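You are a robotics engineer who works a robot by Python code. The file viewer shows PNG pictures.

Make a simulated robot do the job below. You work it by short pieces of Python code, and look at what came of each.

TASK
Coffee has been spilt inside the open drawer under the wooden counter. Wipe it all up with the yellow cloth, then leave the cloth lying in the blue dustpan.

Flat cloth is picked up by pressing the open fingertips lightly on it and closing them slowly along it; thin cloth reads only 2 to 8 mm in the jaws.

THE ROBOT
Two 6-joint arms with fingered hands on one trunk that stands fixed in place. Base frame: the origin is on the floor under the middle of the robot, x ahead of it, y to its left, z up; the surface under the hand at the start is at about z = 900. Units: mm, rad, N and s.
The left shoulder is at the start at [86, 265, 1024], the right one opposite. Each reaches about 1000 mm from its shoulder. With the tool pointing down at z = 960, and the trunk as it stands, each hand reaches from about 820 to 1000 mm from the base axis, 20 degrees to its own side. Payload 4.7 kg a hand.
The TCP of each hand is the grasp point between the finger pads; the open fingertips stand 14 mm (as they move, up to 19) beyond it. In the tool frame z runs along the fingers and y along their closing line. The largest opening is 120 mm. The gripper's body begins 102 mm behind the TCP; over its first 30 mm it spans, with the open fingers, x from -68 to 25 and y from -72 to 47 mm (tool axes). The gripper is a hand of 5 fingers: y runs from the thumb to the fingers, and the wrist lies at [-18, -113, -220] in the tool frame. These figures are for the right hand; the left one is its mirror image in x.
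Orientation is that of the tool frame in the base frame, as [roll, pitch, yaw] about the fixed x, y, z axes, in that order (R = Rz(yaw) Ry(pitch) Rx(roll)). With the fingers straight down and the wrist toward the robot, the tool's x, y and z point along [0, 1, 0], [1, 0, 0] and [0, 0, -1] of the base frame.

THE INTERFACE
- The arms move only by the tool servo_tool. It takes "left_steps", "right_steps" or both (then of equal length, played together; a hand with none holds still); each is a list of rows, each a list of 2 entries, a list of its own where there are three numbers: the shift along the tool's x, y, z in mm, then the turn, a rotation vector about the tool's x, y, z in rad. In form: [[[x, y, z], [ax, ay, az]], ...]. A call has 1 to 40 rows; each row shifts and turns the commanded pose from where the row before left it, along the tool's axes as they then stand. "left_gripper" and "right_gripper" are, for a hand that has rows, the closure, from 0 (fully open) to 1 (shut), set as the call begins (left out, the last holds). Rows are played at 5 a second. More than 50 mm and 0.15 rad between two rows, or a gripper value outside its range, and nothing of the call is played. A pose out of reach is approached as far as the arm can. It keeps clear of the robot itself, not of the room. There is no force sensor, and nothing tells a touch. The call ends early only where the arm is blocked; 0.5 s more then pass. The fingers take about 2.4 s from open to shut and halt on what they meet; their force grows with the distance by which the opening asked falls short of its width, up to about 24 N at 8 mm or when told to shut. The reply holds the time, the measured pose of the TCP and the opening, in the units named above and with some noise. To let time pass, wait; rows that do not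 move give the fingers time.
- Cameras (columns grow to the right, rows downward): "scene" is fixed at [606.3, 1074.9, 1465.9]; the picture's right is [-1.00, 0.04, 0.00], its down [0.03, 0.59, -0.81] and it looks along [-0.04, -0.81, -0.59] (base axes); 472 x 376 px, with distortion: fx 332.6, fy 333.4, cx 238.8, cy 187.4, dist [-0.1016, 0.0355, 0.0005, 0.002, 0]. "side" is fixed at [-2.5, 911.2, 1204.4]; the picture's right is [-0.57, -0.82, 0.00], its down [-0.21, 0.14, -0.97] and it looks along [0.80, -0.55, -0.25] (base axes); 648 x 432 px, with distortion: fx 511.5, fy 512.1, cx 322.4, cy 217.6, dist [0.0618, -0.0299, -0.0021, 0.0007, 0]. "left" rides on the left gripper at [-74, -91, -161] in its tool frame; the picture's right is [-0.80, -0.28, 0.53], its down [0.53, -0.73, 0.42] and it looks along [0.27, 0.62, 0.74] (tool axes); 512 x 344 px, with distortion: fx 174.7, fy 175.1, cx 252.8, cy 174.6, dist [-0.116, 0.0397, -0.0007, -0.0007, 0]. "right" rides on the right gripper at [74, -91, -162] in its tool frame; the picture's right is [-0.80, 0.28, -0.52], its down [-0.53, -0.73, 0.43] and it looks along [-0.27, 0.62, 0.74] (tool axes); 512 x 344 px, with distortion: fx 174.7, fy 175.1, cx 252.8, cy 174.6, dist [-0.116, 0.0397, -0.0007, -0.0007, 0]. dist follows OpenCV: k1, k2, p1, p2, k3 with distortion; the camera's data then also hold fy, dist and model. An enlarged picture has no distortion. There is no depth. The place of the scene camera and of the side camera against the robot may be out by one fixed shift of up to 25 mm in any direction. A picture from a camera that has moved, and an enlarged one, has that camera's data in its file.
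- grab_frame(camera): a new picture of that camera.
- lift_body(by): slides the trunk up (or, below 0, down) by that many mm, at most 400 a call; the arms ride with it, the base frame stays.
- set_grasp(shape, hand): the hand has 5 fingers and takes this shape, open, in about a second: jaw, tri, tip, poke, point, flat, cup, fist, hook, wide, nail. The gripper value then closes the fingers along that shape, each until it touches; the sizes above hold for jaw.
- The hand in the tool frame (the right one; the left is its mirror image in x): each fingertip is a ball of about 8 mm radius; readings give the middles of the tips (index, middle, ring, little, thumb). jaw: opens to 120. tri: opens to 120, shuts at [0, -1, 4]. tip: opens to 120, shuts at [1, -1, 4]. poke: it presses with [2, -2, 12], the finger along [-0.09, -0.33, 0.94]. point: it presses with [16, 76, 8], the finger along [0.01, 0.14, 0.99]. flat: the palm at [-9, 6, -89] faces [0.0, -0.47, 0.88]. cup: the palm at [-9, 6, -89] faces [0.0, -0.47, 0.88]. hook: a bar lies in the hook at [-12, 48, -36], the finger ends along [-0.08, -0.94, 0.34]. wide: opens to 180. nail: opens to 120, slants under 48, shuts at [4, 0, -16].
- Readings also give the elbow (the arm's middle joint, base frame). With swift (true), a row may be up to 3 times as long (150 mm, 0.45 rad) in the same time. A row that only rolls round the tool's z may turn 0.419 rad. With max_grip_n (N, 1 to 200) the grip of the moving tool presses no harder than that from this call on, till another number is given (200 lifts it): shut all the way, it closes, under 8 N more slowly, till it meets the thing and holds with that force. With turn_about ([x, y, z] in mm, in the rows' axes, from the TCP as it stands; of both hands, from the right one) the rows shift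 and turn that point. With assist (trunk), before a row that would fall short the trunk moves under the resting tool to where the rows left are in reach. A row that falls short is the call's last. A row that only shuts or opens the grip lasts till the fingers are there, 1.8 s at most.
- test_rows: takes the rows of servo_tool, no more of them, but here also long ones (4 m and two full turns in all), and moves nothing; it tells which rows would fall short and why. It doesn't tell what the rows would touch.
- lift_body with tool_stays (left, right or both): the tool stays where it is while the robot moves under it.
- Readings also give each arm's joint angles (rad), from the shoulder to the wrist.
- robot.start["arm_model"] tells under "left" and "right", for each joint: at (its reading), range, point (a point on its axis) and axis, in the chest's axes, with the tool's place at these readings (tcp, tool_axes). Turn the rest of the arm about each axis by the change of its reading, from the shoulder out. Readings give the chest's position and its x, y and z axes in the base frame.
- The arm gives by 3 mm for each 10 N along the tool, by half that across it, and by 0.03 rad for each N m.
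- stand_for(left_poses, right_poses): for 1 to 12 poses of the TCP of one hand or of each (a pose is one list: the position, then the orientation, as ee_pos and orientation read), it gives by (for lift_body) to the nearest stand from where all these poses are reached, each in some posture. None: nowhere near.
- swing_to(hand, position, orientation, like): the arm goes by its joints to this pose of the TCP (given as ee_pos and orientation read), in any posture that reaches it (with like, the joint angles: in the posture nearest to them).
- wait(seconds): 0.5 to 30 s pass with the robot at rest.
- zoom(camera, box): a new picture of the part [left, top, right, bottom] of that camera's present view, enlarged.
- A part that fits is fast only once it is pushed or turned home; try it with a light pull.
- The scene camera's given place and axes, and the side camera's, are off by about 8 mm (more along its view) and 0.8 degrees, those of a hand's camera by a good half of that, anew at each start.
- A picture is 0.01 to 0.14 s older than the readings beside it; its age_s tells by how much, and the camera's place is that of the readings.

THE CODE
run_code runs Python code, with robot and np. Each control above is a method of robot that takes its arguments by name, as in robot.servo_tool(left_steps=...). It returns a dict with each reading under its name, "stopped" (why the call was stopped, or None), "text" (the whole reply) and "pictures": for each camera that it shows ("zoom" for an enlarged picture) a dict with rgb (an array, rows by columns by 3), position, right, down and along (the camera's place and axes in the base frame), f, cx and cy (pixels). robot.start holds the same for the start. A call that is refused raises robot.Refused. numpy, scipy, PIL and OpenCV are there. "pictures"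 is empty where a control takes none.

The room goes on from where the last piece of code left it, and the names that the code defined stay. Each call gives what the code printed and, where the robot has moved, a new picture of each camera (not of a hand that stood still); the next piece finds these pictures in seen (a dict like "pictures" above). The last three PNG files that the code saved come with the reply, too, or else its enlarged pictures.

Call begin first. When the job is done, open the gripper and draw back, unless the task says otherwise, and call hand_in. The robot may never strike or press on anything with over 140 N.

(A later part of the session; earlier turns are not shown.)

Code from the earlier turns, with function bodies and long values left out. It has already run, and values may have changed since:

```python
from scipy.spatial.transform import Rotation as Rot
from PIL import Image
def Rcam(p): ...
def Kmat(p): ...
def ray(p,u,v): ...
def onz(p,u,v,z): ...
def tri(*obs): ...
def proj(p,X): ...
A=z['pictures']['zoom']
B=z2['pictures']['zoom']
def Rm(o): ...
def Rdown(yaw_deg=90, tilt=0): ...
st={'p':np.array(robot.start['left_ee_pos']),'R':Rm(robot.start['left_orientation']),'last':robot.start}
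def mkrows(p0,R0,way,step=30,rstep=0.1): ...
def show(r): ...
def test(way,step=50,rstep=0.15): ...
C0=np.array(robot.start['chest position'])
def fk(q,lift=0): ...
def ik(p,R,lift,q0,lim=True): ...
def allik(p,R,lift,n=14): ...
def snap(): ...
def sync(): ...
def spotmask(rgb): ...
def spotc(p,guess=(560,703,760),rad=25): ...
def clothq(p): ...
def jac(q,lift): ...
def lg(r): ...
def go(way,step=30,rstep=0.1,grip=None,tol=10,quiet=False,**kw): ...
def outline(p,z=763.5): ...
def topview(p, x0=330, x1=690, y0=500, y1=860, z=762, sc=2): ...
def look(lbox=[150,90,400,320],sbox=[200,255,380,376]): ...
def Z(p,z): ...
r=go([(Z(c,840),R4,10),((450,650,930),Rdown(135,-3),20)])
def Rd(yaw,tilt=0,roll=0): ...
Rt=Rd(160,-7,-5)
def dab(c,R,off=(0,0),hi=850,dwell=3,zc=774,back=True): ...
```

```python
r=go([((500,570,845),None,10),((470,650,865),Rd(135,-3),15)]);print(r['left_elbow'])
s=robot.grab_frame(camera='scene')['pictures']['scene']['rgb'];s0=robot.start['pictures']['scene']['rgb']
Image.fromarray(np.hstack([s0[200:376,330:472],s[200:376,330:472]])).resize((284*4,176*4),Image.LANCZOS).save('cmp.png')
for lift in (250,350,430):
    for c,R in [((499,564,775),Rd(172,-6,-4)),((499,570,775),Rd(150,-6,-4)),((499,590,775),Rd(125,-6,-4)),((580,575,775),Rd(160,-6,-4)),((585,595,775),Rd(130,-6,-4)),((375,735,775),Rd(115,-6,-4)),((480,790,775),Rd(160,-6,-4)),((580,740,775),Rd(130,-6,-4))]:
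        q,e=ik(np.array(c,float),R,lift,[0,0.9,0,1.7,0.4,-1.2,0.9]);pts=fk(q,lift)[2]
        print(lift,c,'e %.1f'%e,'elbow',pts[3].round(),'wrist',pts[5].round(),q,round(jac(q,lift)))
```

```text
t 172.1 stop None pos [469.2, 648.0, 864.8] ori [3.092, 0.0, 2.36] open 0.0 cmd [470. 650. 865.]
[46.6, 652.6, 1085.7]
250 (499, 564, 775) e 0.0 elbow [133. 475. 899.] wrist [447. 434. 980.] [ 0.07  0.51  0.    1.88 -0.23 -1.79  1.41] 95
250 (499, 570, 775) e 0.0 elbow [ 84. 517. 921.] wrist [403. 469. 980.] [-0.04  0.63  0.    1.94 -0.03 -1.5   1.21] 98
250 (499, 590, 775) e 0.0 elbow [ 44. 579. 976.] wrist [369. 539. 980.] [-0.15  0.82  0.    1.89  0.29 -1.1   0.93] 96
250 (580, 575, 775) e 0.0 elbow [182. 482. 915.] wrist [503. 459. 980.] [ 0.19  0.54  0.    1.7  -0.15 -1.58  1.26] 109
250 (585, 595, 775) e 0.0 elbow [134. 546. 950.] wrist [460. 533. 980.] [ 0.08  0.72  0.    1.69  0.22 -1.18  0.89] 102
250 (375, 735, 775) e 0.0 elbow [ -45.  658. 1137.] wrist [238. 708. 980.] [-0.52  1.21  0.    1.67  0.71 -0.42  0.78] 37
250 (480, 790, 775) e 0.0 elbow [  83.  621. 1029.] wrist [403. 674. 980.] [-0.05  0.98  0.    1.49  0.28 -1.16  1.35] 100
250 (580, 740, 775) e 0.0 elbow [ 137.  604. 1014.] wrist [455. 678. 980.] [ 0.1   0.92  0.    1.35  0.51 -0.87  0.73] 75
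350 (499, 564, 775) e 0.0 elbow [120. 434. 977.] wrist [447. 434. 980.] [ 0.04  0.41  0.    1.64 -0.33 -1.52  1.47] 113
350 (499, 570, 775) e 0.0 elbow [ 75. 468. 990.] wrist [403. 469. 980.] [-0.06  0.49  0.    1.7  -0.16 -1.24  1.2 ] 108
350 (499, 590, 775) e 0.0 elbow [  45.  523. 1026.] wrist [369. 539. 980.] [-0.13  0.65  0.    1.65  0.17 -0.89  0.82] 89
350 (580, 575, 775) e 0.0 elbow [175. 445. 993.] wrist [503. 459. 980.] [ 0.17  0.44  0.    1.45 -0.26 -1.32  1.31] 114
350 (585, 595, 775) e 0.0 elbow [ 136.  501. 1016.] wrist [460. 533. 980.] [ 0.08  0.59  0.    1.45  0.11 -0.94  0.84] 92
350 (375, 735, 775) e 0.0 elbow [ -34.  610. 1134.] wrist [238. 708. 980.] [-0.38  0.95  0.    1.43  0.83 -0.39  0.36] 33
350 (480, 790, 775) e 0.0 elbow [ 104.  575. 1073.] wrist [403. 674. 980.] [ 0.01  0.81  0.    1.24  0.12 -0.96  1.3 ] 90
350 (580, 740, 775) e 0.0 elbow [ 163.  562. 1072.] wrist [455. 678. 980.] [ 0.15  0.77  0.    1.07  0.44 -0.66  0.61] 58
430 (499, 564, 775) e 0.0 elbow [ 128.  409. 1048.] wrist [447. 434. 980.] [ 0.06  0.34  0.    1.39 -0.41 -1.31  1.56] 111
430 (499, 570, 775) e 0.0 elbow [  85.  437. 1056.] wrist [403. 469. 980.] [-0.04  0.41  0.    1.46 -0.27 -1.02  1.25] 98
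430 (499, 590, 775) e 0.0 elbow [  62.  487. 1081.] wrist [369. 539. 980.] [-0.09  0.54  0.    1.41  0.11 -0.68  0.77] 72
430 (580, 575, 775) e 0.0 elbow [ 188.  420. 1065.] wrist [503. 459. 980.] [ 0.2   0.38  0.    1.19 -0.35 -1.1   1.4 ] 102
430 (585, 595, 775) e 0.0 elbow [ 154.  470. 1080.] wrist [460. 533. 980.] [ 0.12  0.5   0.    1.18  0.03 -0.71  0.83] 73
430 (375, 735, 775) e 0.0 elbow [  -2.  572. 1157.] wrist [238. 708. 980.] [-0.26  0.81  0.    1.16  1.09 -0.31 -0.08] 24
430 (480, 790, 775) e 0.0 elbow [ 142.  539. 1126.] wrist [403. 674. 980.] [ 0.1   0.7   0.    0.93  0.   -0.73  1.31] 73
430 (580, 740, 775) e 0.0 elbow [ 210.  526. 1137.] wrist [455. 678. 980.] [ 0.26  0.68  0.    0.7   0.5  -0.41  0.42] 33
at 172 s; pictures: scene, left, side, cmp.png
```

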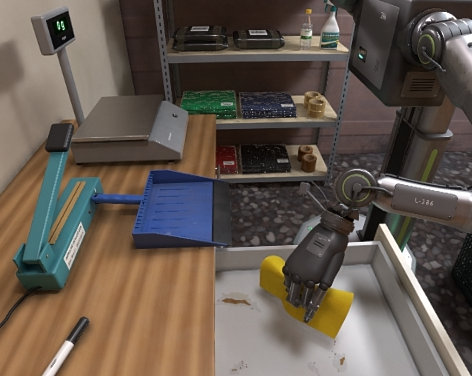

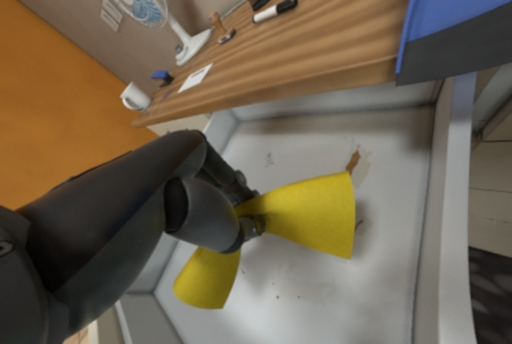

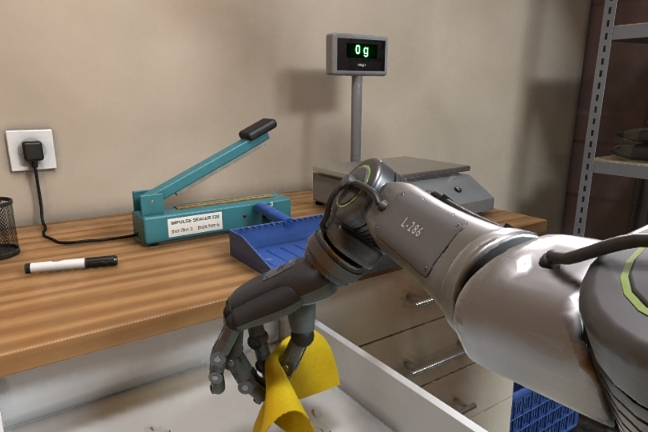

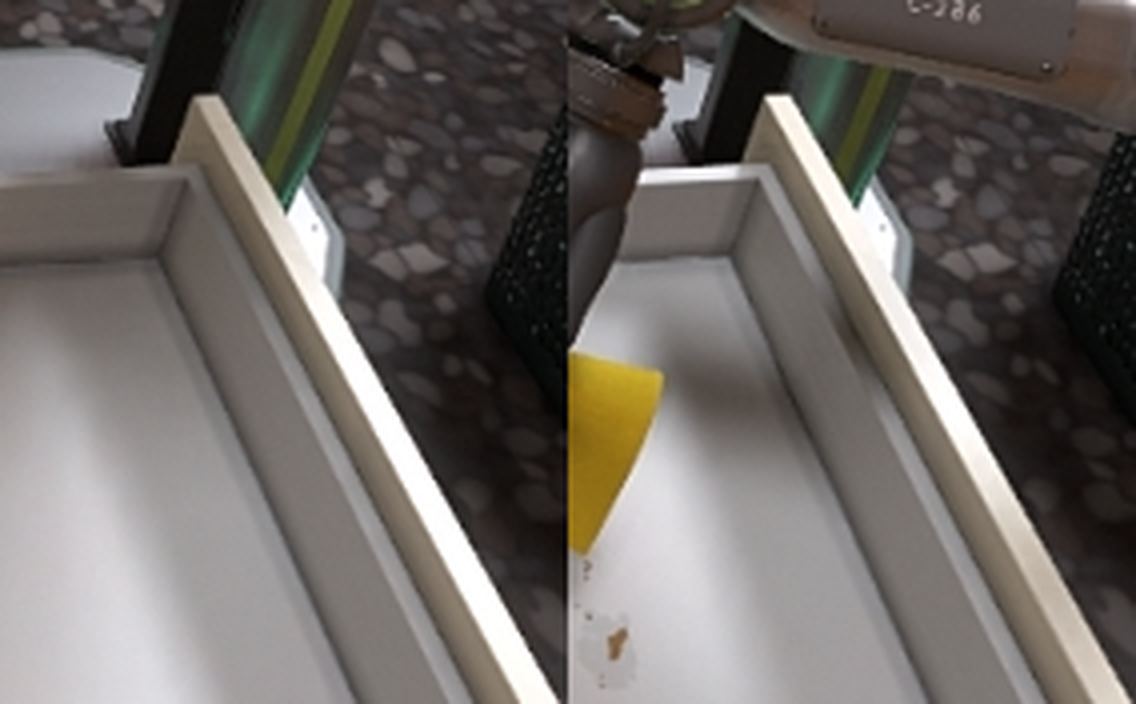

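```python
r=robot.lift_body(by=150,tool_stays='both');print(r['text']);r=sync()
def liftnow(): return st['last']['chest position'][2]-C0[2]
def elbowcheck(way):
    q=np.array(st['last']['left_joint angles']);p=st['p'];R=st['R'];mn=1e9;js=1e9
    for w in way:
        p1=np.array(w[0],float);R1_=w[1] if w[1] is not None else R;rv=Rot.from_matrix(R.T@R1_).as_rotvec()
        n=int(max(1,np.linalg.norm(p1-p)/30,np.linalg.norm(rv)/0.15))
        for i in range(1,n+1):
            q,e=ik(p+(p1-p)*i/n,R@Rot.from_rotvec(rv*i/n).as_matrix(),liftnow(),q)
            mn=min(mn,fk(q,liftnow())[2][3][2]);js=min(js,jac(q,liftnow()))
        p=p1;R=R1_
    return mn,js
def safe(way,**kw):
    mn,js=elbowcheck(way);print('   min elbow z %.0f, cond %.0f'%(mn,js))
    if mn<990 or js<20: raise RuntimeError('elbow low or singular')
    rows,_,_=mkrows(st['p'],st['R'],[w[:2] for w in way],30,0.14)
    t=robot.test_rows(left_steps=rows[:40])['text']
    if 'every row' not in t: print(t);raise RuntimeError('reach')
    return go(way,**kw)
def dab(c,R,off=(0,0),hi=850,dwell=3,zc=774.5,back=True):
    c=np.array([c[0],c[1],0.]);o=np.array([off[0],off[1],0.])
    zz=max(hi,st['p'][2])
    way=[(Z(c+o,zz),R,20),(Z(c+o,845),R,15),(Z(c,840),R,10),(Z(c,786),R,9),(Z(c,zc),R,4)]
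    r=safe(way);print('   dz %.1f'%(r['left_ee_pos'][2]-zc),r['left_elbow'],r['left_joint angles'])
    robot.wait(seconds=dwell)
    if back: go([(Z(c,840),R,10),(Z(c+o,845),R,15)],quiet=True)
a,b=look(lbox=[200,60,500,344])
robot.zoom(camera='side',box=[190,290,400,432])
```

```text
time_s: 173.2
left_ee_pos: [469.3, 647.7, 864.1]
left_orientation: [3.092, 0.002, 2.36]
left_opening: 0.0
left_shape: jaw
left_fingertips: [[-7.6, 3.3, 5.0], [11.7, 4.9, 3.9], [31.3, 2.4, 1.4], [51.2, 42.7, -14.2], [0.3, -11.5, 4.2]]
left_joint angles: [-0.173, 1.091, 0.0, 1.993, 0.431, -1.309, 1.189]
left_elbow: [48.7, 645.1, 1088.2]
right_ee_pos: [697.5, 131.6, 1476.1]
right_orientation: [-3.141, 0.002, 1.57]
right_opening: 119.5
right_shape: jaw
right_fingertips: [[6.7, 67.7, 3.9], [-12.3, 67.9, 4.5], [-33.7, 69.0, -0.3], [-52.0, 66.9, -22.5], [0.0, -68.9, 3.2]]
right_joint angles: [1.988, -0.054, 0.0, 0.778, 0.154, -2.026, 0.599]
right_elbow: [441.7, -57.8, 1454.9]
right hand out of reach, approached as far as the arm can: row 1
trunk travel left (down, up): [-762.0, 178.0]
chest position: [3.4, 4.6, 1283.1]
chest axes: [[1.0, 0.0, -0.0035], [0.0, 1.0, -0.0033], [0.0035, 0.0033, 1.0]]
at 174 s; pictures: scene, side, top.png
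```

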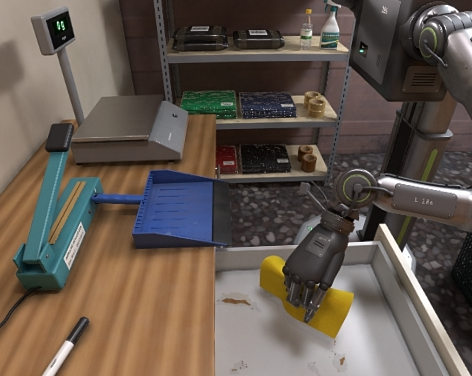

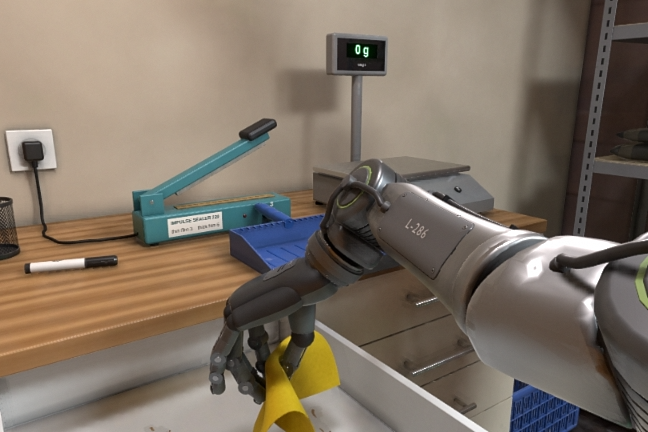

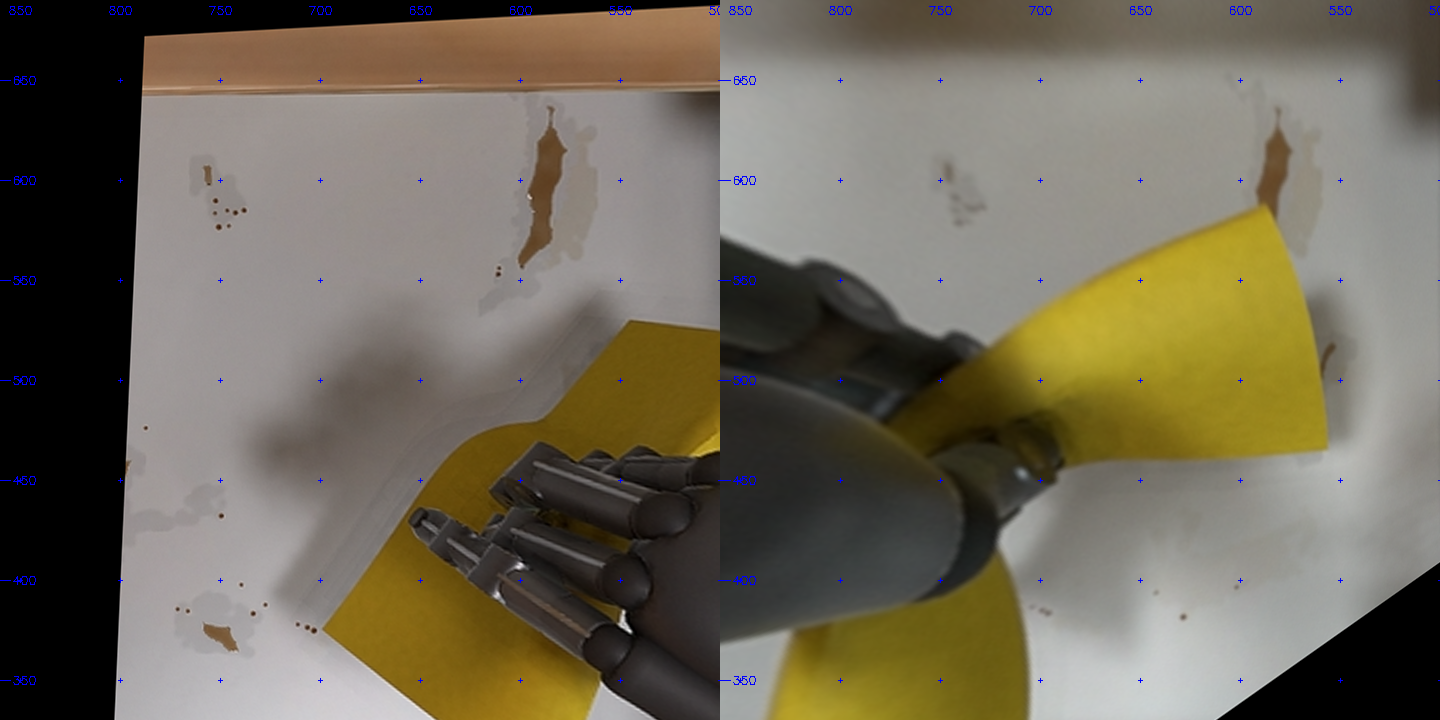

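```python
r=robot.lift_body(by=135,tool_stays='left');print(r['text']);r=sync();print(liftnow())
robot.zoom(camera='side',box=[190,290,400,432]);robot.zoom(camera='left',box=[150,130,380,320])
```

```text
time_s: 176.2
left_ee_pos: [469.3, 648.1, 864.4]
left_orientation: [3.094, -0.001, 2.361]
left_opening: 0.0
left_shape: jaw
left_fingertips: [[-7.6, 3.3, 5.0], [11.7, 4.9, 3.9], [31.3, 2.4, 1.4], [51.2, 42.7, -14.2], [0.3, -11.5, 4.2]]
left_joint angles: [-0.157, 0.785, 0.0, 1.73, 0.204, -1.103, 1.007]
left_elbow: [38.2, 567.2, 1116.2]
right_ee_pos: [697.3, 131.3, 1610.0]
right_orientation: [-3.141, 0.002, 1.57]
right_opening: 119.5
right_shape: jaw
right_fingertips: [[6.7, 67.7, 3.9], [-12.3, 67.9, 4.5], [-33.7, 69.0, -0.3], [-52.0, 66.9, -22.5], [0.0, -68.9, 3.2]]
right_joint angles: [1.983, -0.056, 0.0, 0.785, 0.152, -2.03, 0.599]
right_elbow: [444.2, -60.6, 1586.4]
trunk travel left (down, up): [-897.0, 43.0]
chest position: [5.1, 2.6, 1419.6]
chest axes: [[1.0, 0.0, -0.0034], [0.0, 1.0, -0.0029], [0.0034, 0.0029, 1.0]]
402.10000000000014
at 177 s; pictures: scene, right, side, 188_zoom.png, 189_zoom.png
```

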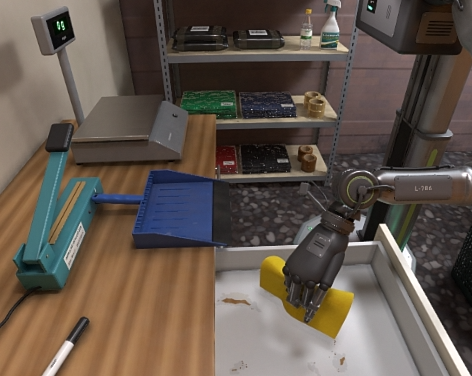

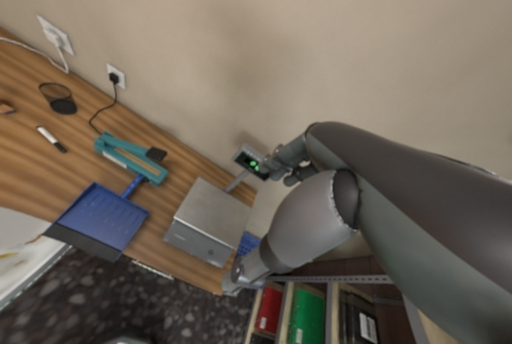

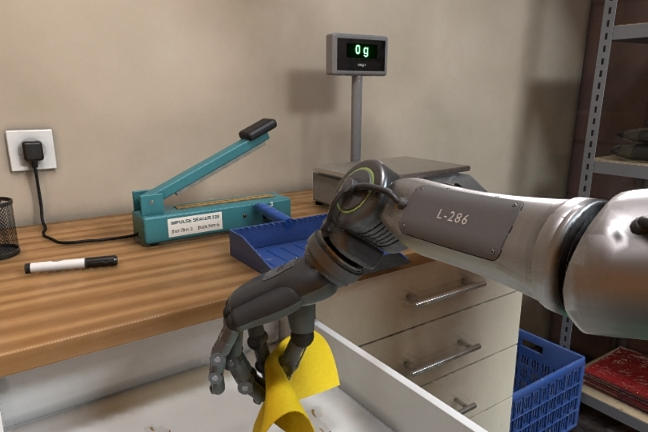

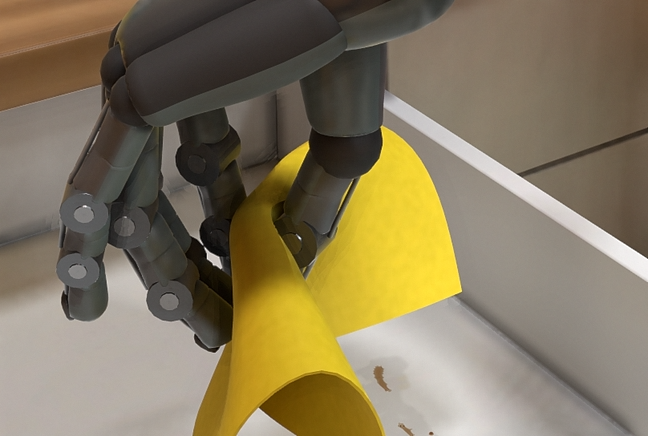

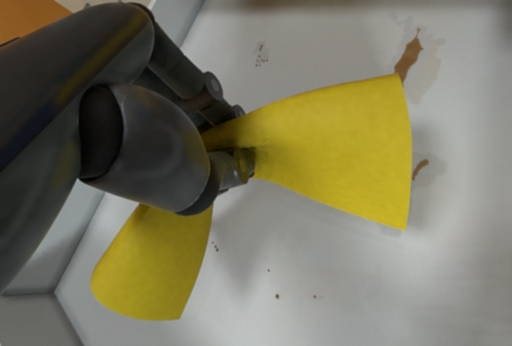

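```python
dab((499,556),Rd(172,-6,-4),off=(0,30))
r=safe([((480,700,870),Rd(150,-3),20)])
a,b=look(lbox=[200,60,500,344])
```

```text
min elbow z 1020, cond 106
t 181.5 stop None pos [500.3, 556.9, 776.5] ori [3.039, 0.065, 2.986] open 0.0 cmd [499.  556.  774.5]
   dz 2.0 [117.9, 414.2, 1019.7] [0.033, 0.351, 0.0, 1.524, -0.389, -1.401, 1.508]
   min elbow z 1064, cond 105
t 189.7 stop None pos [479.9, 702.1, 871.1] ori [3.092, -0.001, 2.614] open 0.0 cmd [480. 700. 870.]
at 190 s; pictures: scene, left, side, top.png
```

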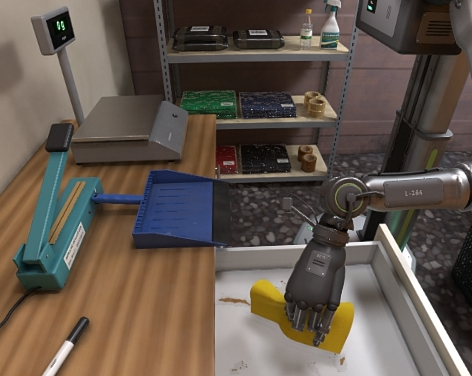

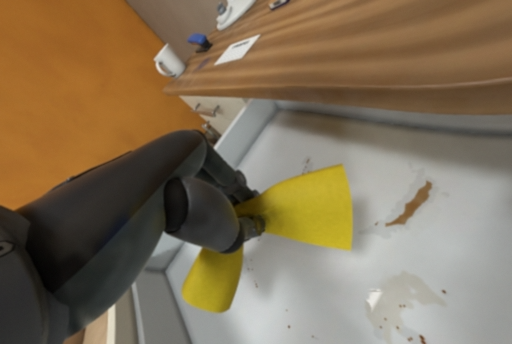

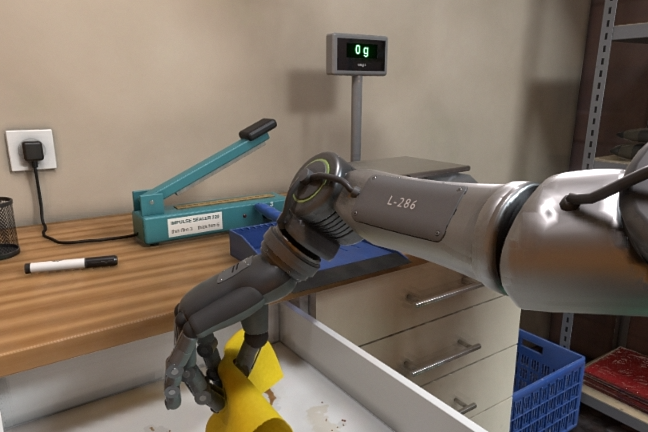

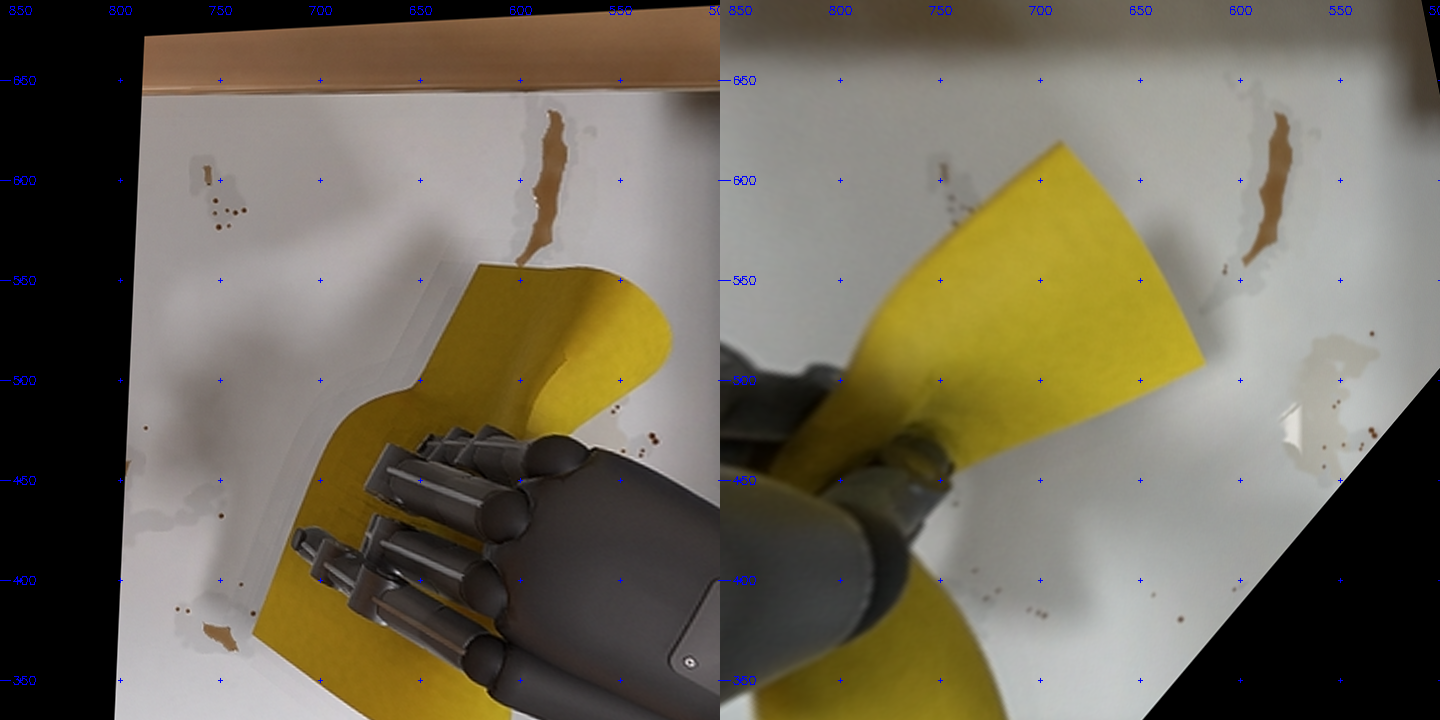

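```python
R5=Rd(156,-4,-7);c=np.array([586,583,0.]);print('cam',Z(c,775)+R5@[-74,-91,-161],'knuckle',Z(c,775)+R5@[-28,47,-70])
r=safe([((510,610,865),R5,20),((515,605,842),R5,10),(Z(c,840),R5,10)])
robot.zoom(camera='scene',box=[180,170,340,330])
r=safe([(Z(c,800),R5,8)])
robot.zoom(camera='scene',box=[180,170,340,330])
```

```text
cam [593.46 467.42 937.06] knuckle [620.6  613.35 850.99]
   min elbow z 1055, cond 107
t 193.3 stop None pos [584.7, 585.3, 841.9] ori [3.069, 0.12, 2.706] open 0.0 cmd [586. 583. 840.]
   min elbow z 1048, cond 108
t 195.2 stop None pos [585.3, 584.0, 801.5] ori [3.069, 0.12, 2.706] open 0.0 cmd [586. 583. 800.]
at 195 s; pictures: scene, left, side, 202_zoom.png, 205_zoom.png
```

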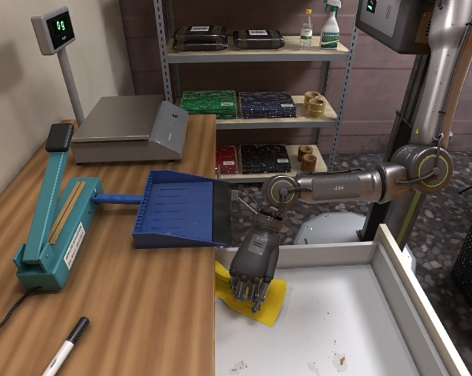

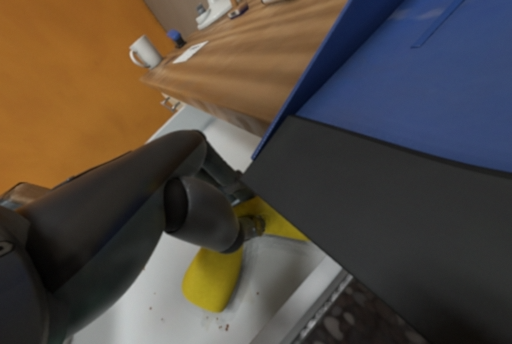

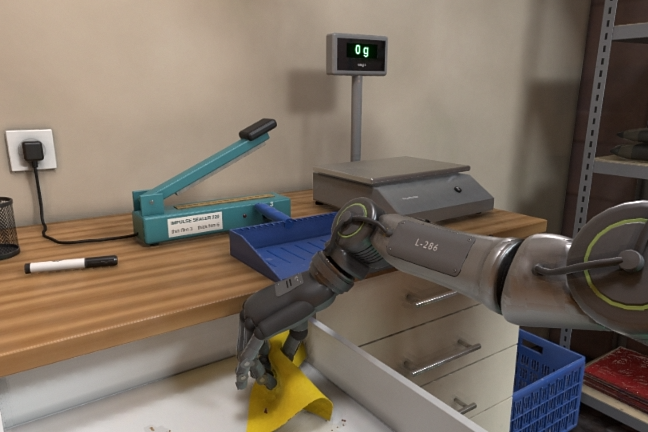

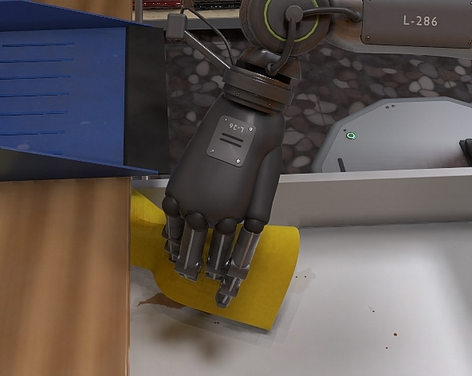

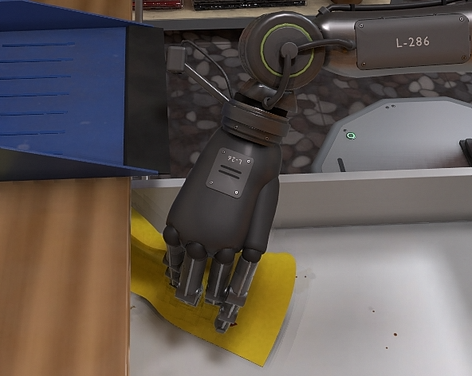

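```python
r=go([(Z(c,784),R5,6),(Z(c,774.5),R5,3)]);lg(r)
robot.wait(seconds=4)
robot.zoom(camera='scene',box=[180,170,340,330])
r=safe([(Z(c,835),R5,10),((520,605,845),R5,12),((480,690,880),Rd(150,-3),20)])
a,b=look(lbox=[200,60,500,344])
```

```text
t 197.0 stop None pos [584.7, 584.5, 776.7] ori [3.069, 0.12, 2.706] open 0.0 cmd [586.  583.  774.5]
   dz 2.2 [[-7.6, 3.3, 5.0], [11.7, 4.9, 3.9], [31.3, 2.4, 1.4], [51.2, 42.7, -14.2], [0.3, -11.5, 4.2]]
   min elbow z 1048, cond 105
t 205.8 stop None pos [481.1, 690.2, 881.7] ori [3.091, 0.0, 2.615] open 0.0 cmd [480. 690. 880.]
at 206 s; pictures: scene, left, side, top.png
```

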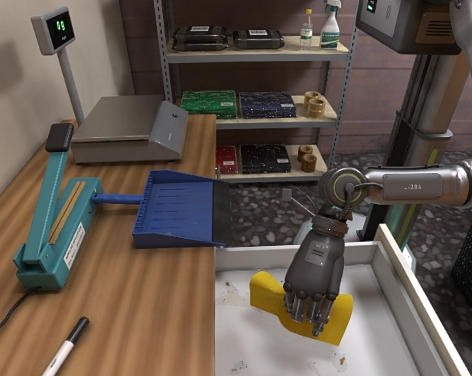

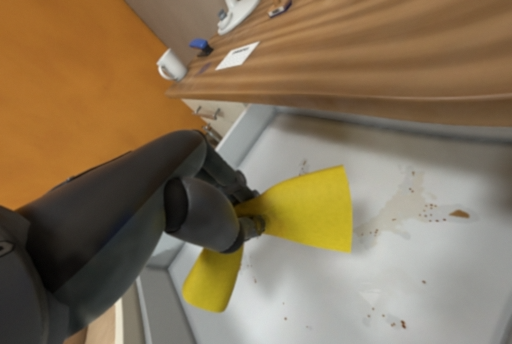

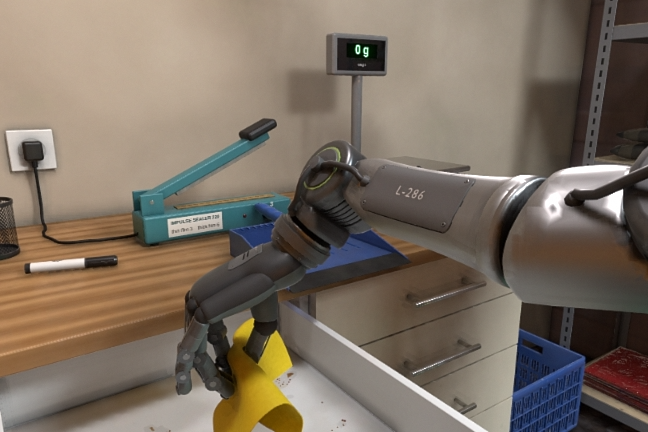

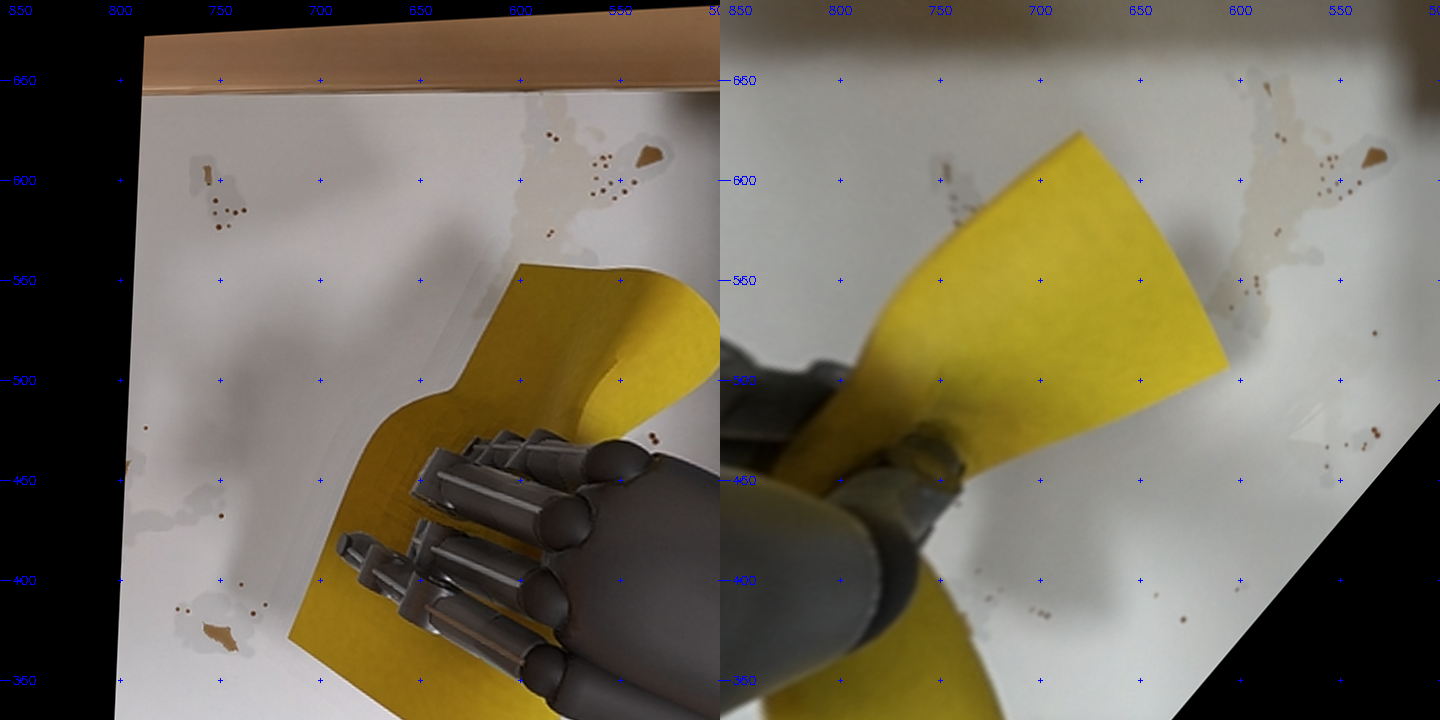

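```python
dab((377,738),Rd(145,-5,-4),hi=860)
dab((466,788),Rd(165,-5,-4),hi=860)
dab((585,745),Rd(150,-4,-7),off=(-60,15),hi=860)
r=safe([((470,640,900),Rd(150,-3),20)])
a,b=look(lbox=[200,60,500,344])
```

```text
min elbow z 1122, cond 72
t 210.0 stop None pos [377.4, 738.5, 775.4] ori [3.052, 0.067, 2.52] open 0.0 cmd [377.  738.  774.5]
   dz 0.9 [-15.7, 566.3, 1126.1] [-0.293, 0.789, 0.0, 1.438, 0.126, -0.714, 1.215]
   min elbow z 1105, cond 86
t 219.2 stop None pos [467.3, 788.8, 777.3] ori [3.054, 0.074, 2.868] open 0.0 cmd [466.  788.  774.5]
   dz 2.8 [113.4, 557.2, 1106.3] [0.023, 0.744, 0.0, 1.131, 0.045, -0.915, 1.386]
   min elbow z 1107, cond 64
t 229.2 stop None pos [587.0, 745.7, 776.8] ori [3.07, 0.12, 2.601] open 0.0 cmd [585.  745.  774.5]
   dz 2.3 [201.6, 531.4, 1104.1] [0.236, 0.681, 0.0, 0.909, 0.143, -0.707, 1.051]
   min elbow z 1110, cond 93
t 237.8 stop None pos [470.7, 641.8, 901.8] ori [3.085, 0.002, 2.612] open 0.0 cmd [470. 640. 900.]
at 238 s; pictures: scene, left, side, top.png
```

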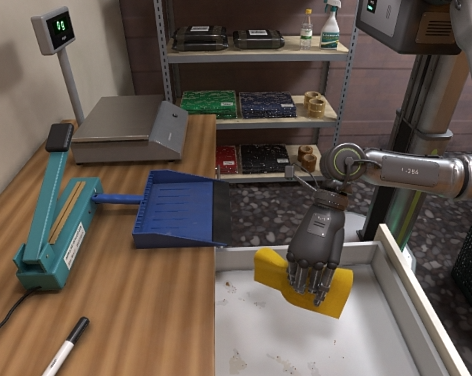

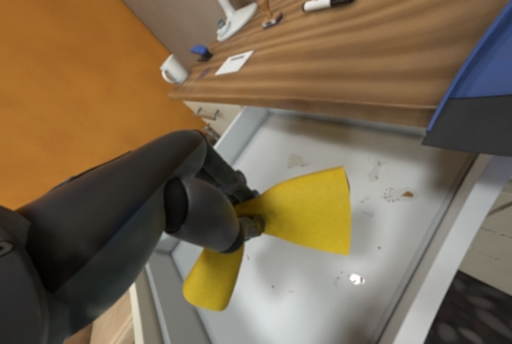

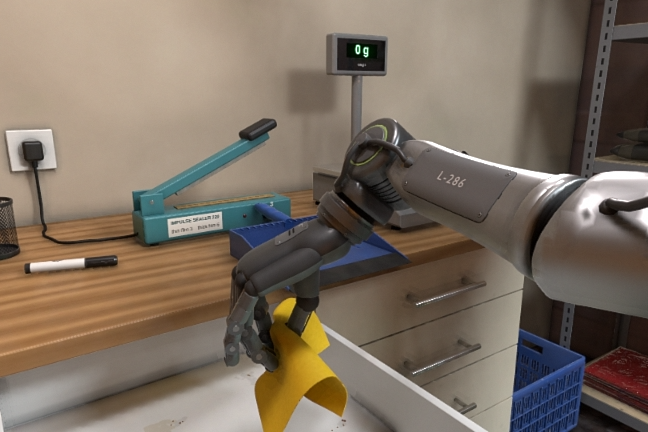

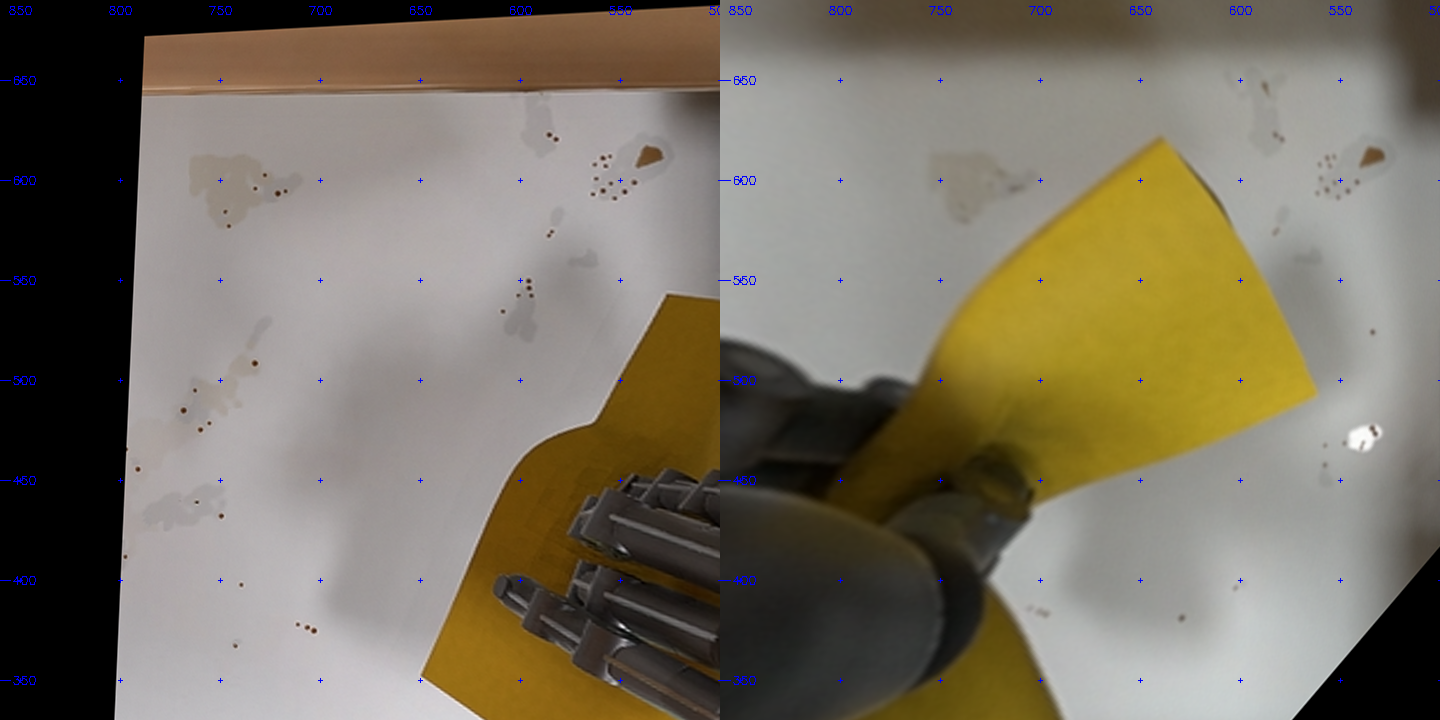

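```python
R6=Rd(172,-3,0)
dab((537,560),R6,off=(-40,35),hi=860,dwell=2,back=False)
robot.zoom(camera='scene',box=[190,220,340,340])
r=safe([((540,690,775),R6,4)]);lg(r)
robot.wait(seconds=2)
r=safe([((540,690,835),R6,10),((480,700,850),R6,15),((470,690,900),Rd(150,-3),20)])
a,b=look(lbox=[200,60,500,344])
```

```text
min elbow z 1033, cond 102
t 242.9 stop None pos [536.7, 561.9, 777.5] ori [3.086, 0.002, 3.0] open 0.0 cmd [537.  560.  774.5]
   dz 3.0 [171.1, 417.4, 1030.4] [0.155, 0.372, 0.0, 1.386, -0.328, -1.442, 1.463]
   min elbow z 1043, cond 113
t 252.4 stop None pos [538.7, 691.4, 776.4] ori [3.089, -0.001, 2.996] open 0.0 cmd [540. 690. 775.]
   dz 1.4 [[-7.6, 3.3, 5.0], [11.7, 4.9, 3.9], [31.3, 2.4, 1.4], [51.2, 42.7, -14.2], [1.2, -11.3, 3.6]]
   min elbow z 1082, cond 104
t 258.4 stop None pos [467.8, 690.9, 901.2] ori [3.094, 0.0, 2.611] open 0.0 cmd [470. 690. 900.]
at 258 s; pictures: scene, left, side, top.png
```

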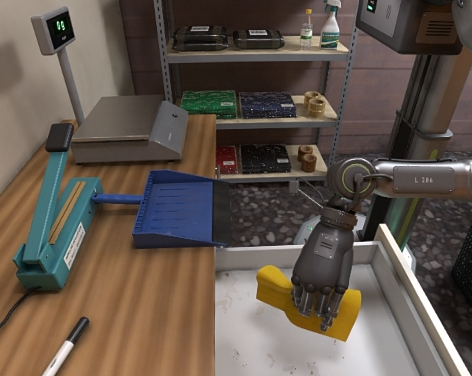

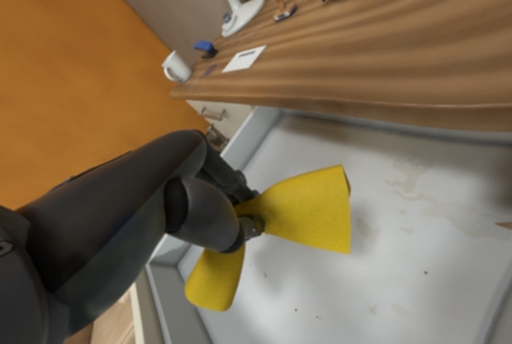

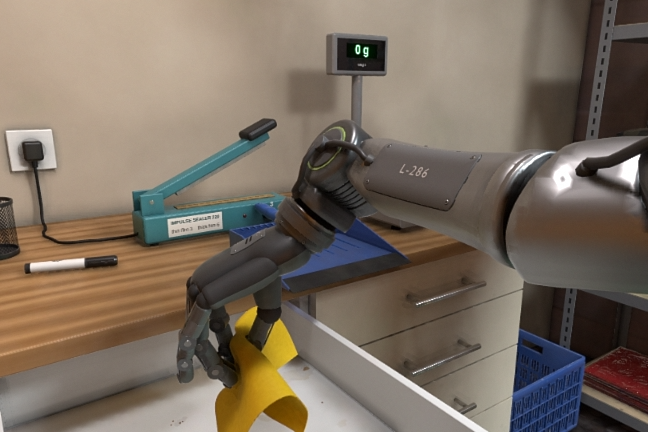

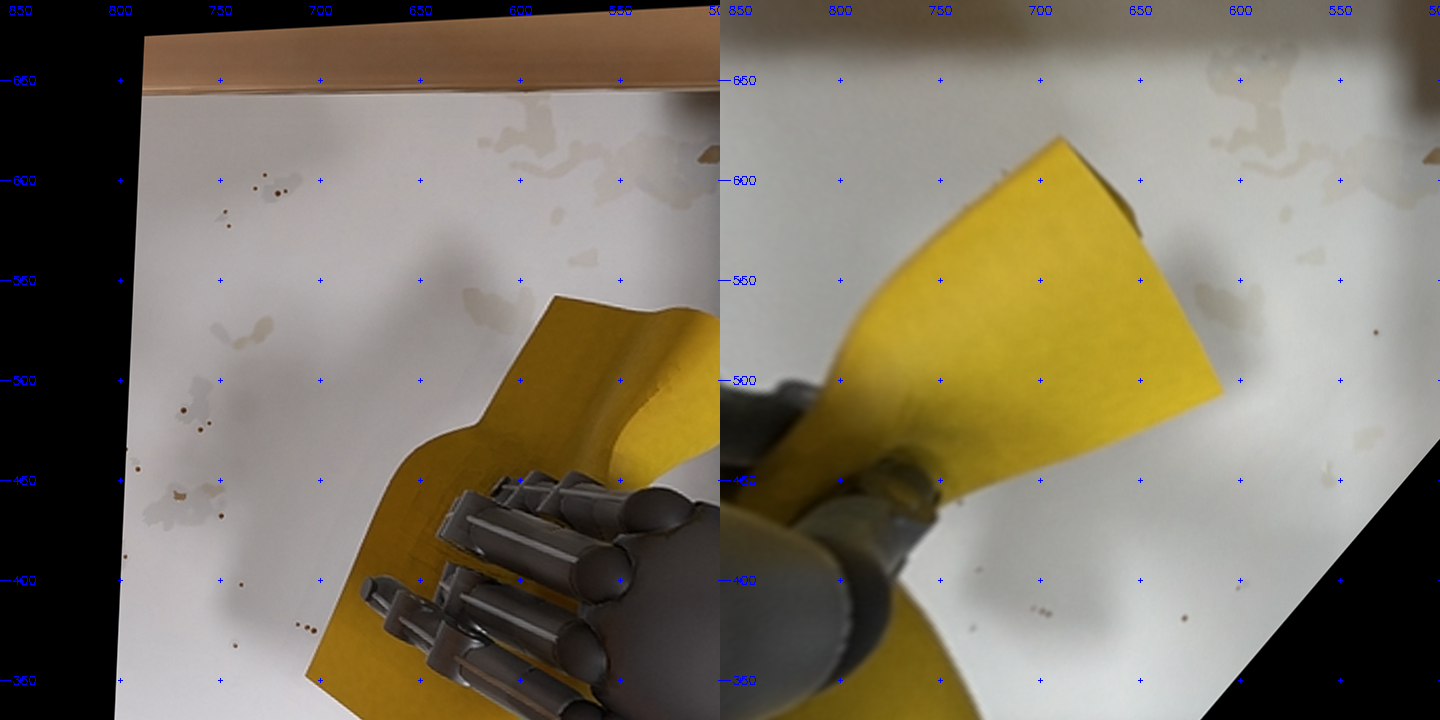

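```python
def look(lbox=[200,60,510,344],sbox=[200,255,380,376],**kw):
    a=robot.zoom(camera='scene',box=sbox)['pictures']['zoom'];b=robot.zoom(camera='left',box=lbox)['pictures']['zoom']
    k=dict(x0=320,x1=710,y0=480,y1=895,sc=1.75);k.update(kw)
    Image.fromarray(np.hstack([topview(a,**k),topview(b,**k)])).save('top.png');return a,b
R7=Rd(103,-11,0)
for p in [(520,640,860),(580,600,838),(580,595,776),(500,595,776)]:
    q,e=ik(np.array(p,float),R7,liftnow(),[0,0.7,0,1.4,0.4,-0.7,0.4]);print(p,e.round(1),q,fk(q,liftnow())[2][3].round(),round(jac(q,liftnow())))
r=safe([((510,640,865),R7,20)])
robot.zoom(camera='scene',box=[205,255,305,335])
a,b=look(lbox=[150,90,420,320])
```

```text
(520, 640, 860) 0.0 [-0.13  0.82  0.    1.53  0.61 -0.6   0.28] [  50.  578. 1125.] 55
(580, 600, 838) 0.0 [ 0.01  0.68  0.    1.43  0.51 -0.65  0.24] [ 107.  536. 1088.] 61
(580, 595, 776) 0.0 [ 0.05  0.6   0.    1.25  0.53 -0.52  0.11] [ 122.  506. 1068.] 48
(500, 595, 776) 0.0 [-0.14  0.64  0.    1.43  0.5  -0.5   0.21] [  41.  519. 1074.] 49
   min elbow z 1131, cond 55
t 260.7 stop None pos [508.7, 641.5, 866.3] ori [2.947, -0.001, 1.796] open 0.0 cmd [510. 640. 865.]
at 261 s; pictures: scene, left, side, top.png
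```

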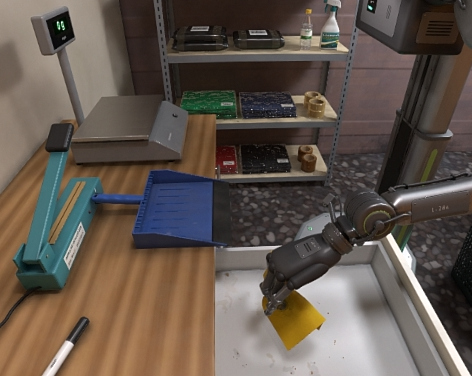

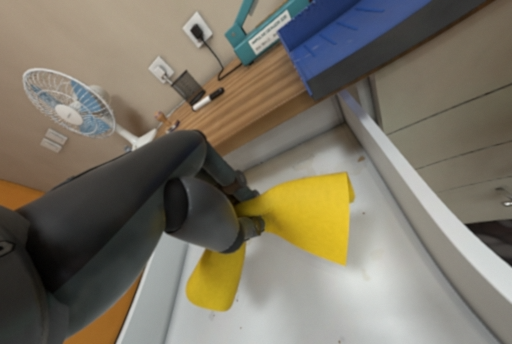

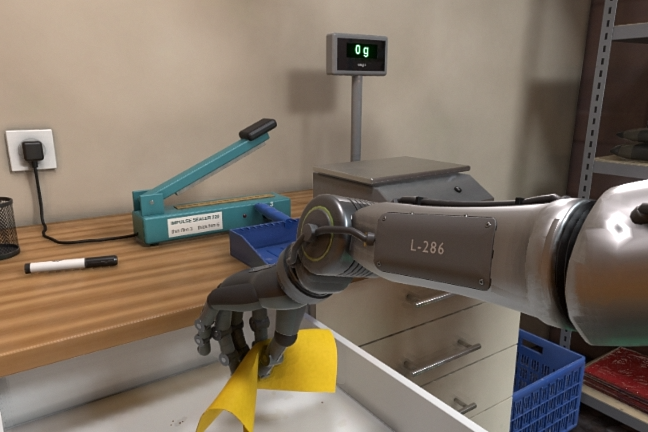

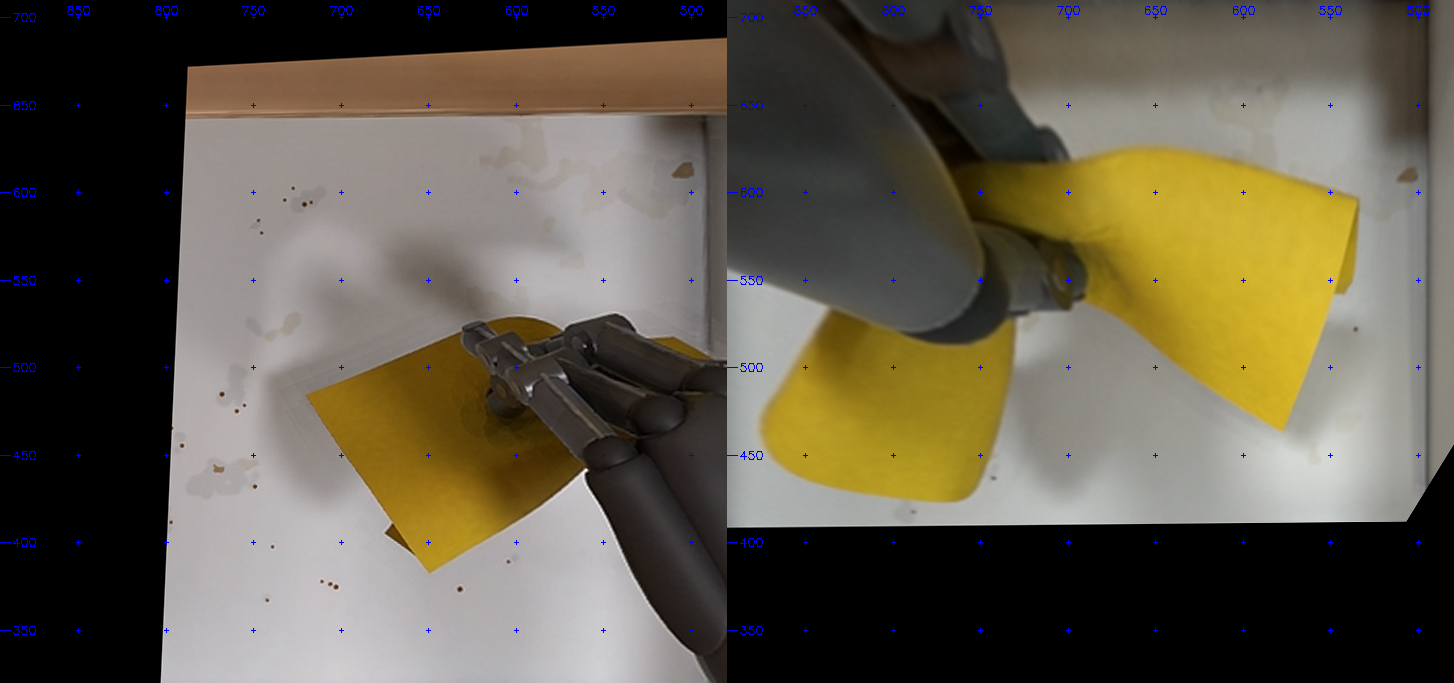

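```python
r=safe([((540,625,845),R7,12),((580,612,838),R7,10),((580,600,810),R7,6)])
robot.zoom(camera='scene',box=[190,220,340,340]);robot.zoom(camera='left',box=[230,110,440,290])
```

```text
min elbow z 1079, cond 55
t 264.0 stop None pos [578.9, 601.6, 812.7] ori [2.945, 0.0, 1.788] open 0.0 cmd [580. 600. 810.]
at 265 s; pictures: scene, left, side, 252_zoom.png, 253_zoom.png
```

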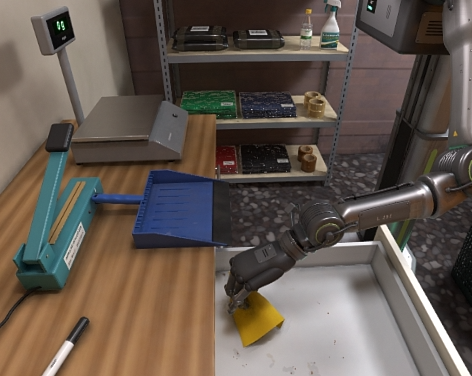

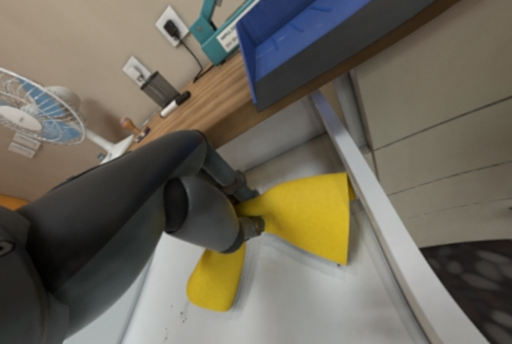

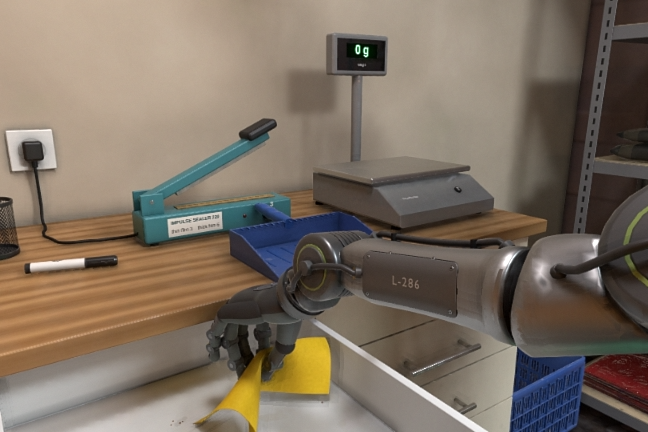

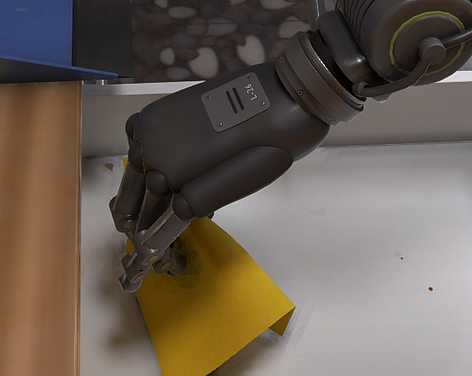

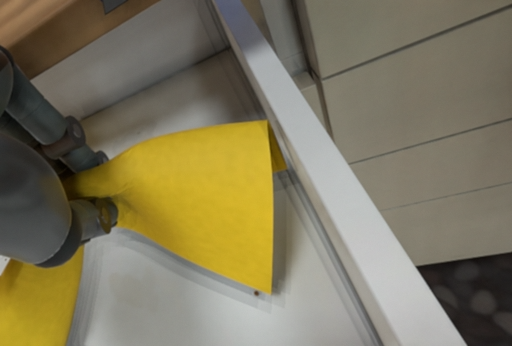

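```python
R8=Rd(122,-11,0)
r=safe([((576,612,838),R7,8),((582,605,836),R8,8),((582,590,826),R8,5),((582,588,806),R8,5)])
robot.zoom(camera='scene',box=[200,240,300,320]);robot.zoom(camera='left',box=[230,110,440,290])
```

```text
min elbow z 1055, cond 58
t 268.3 stop None pos [580.2, 589.6, 807.0] ori [2.953, 0.0, 2.122] open 0.0 cmd [582. 588. 806.]
at 269 s; pictures: scene, left, side, 257_zoom.png, 258_zoom.png
```

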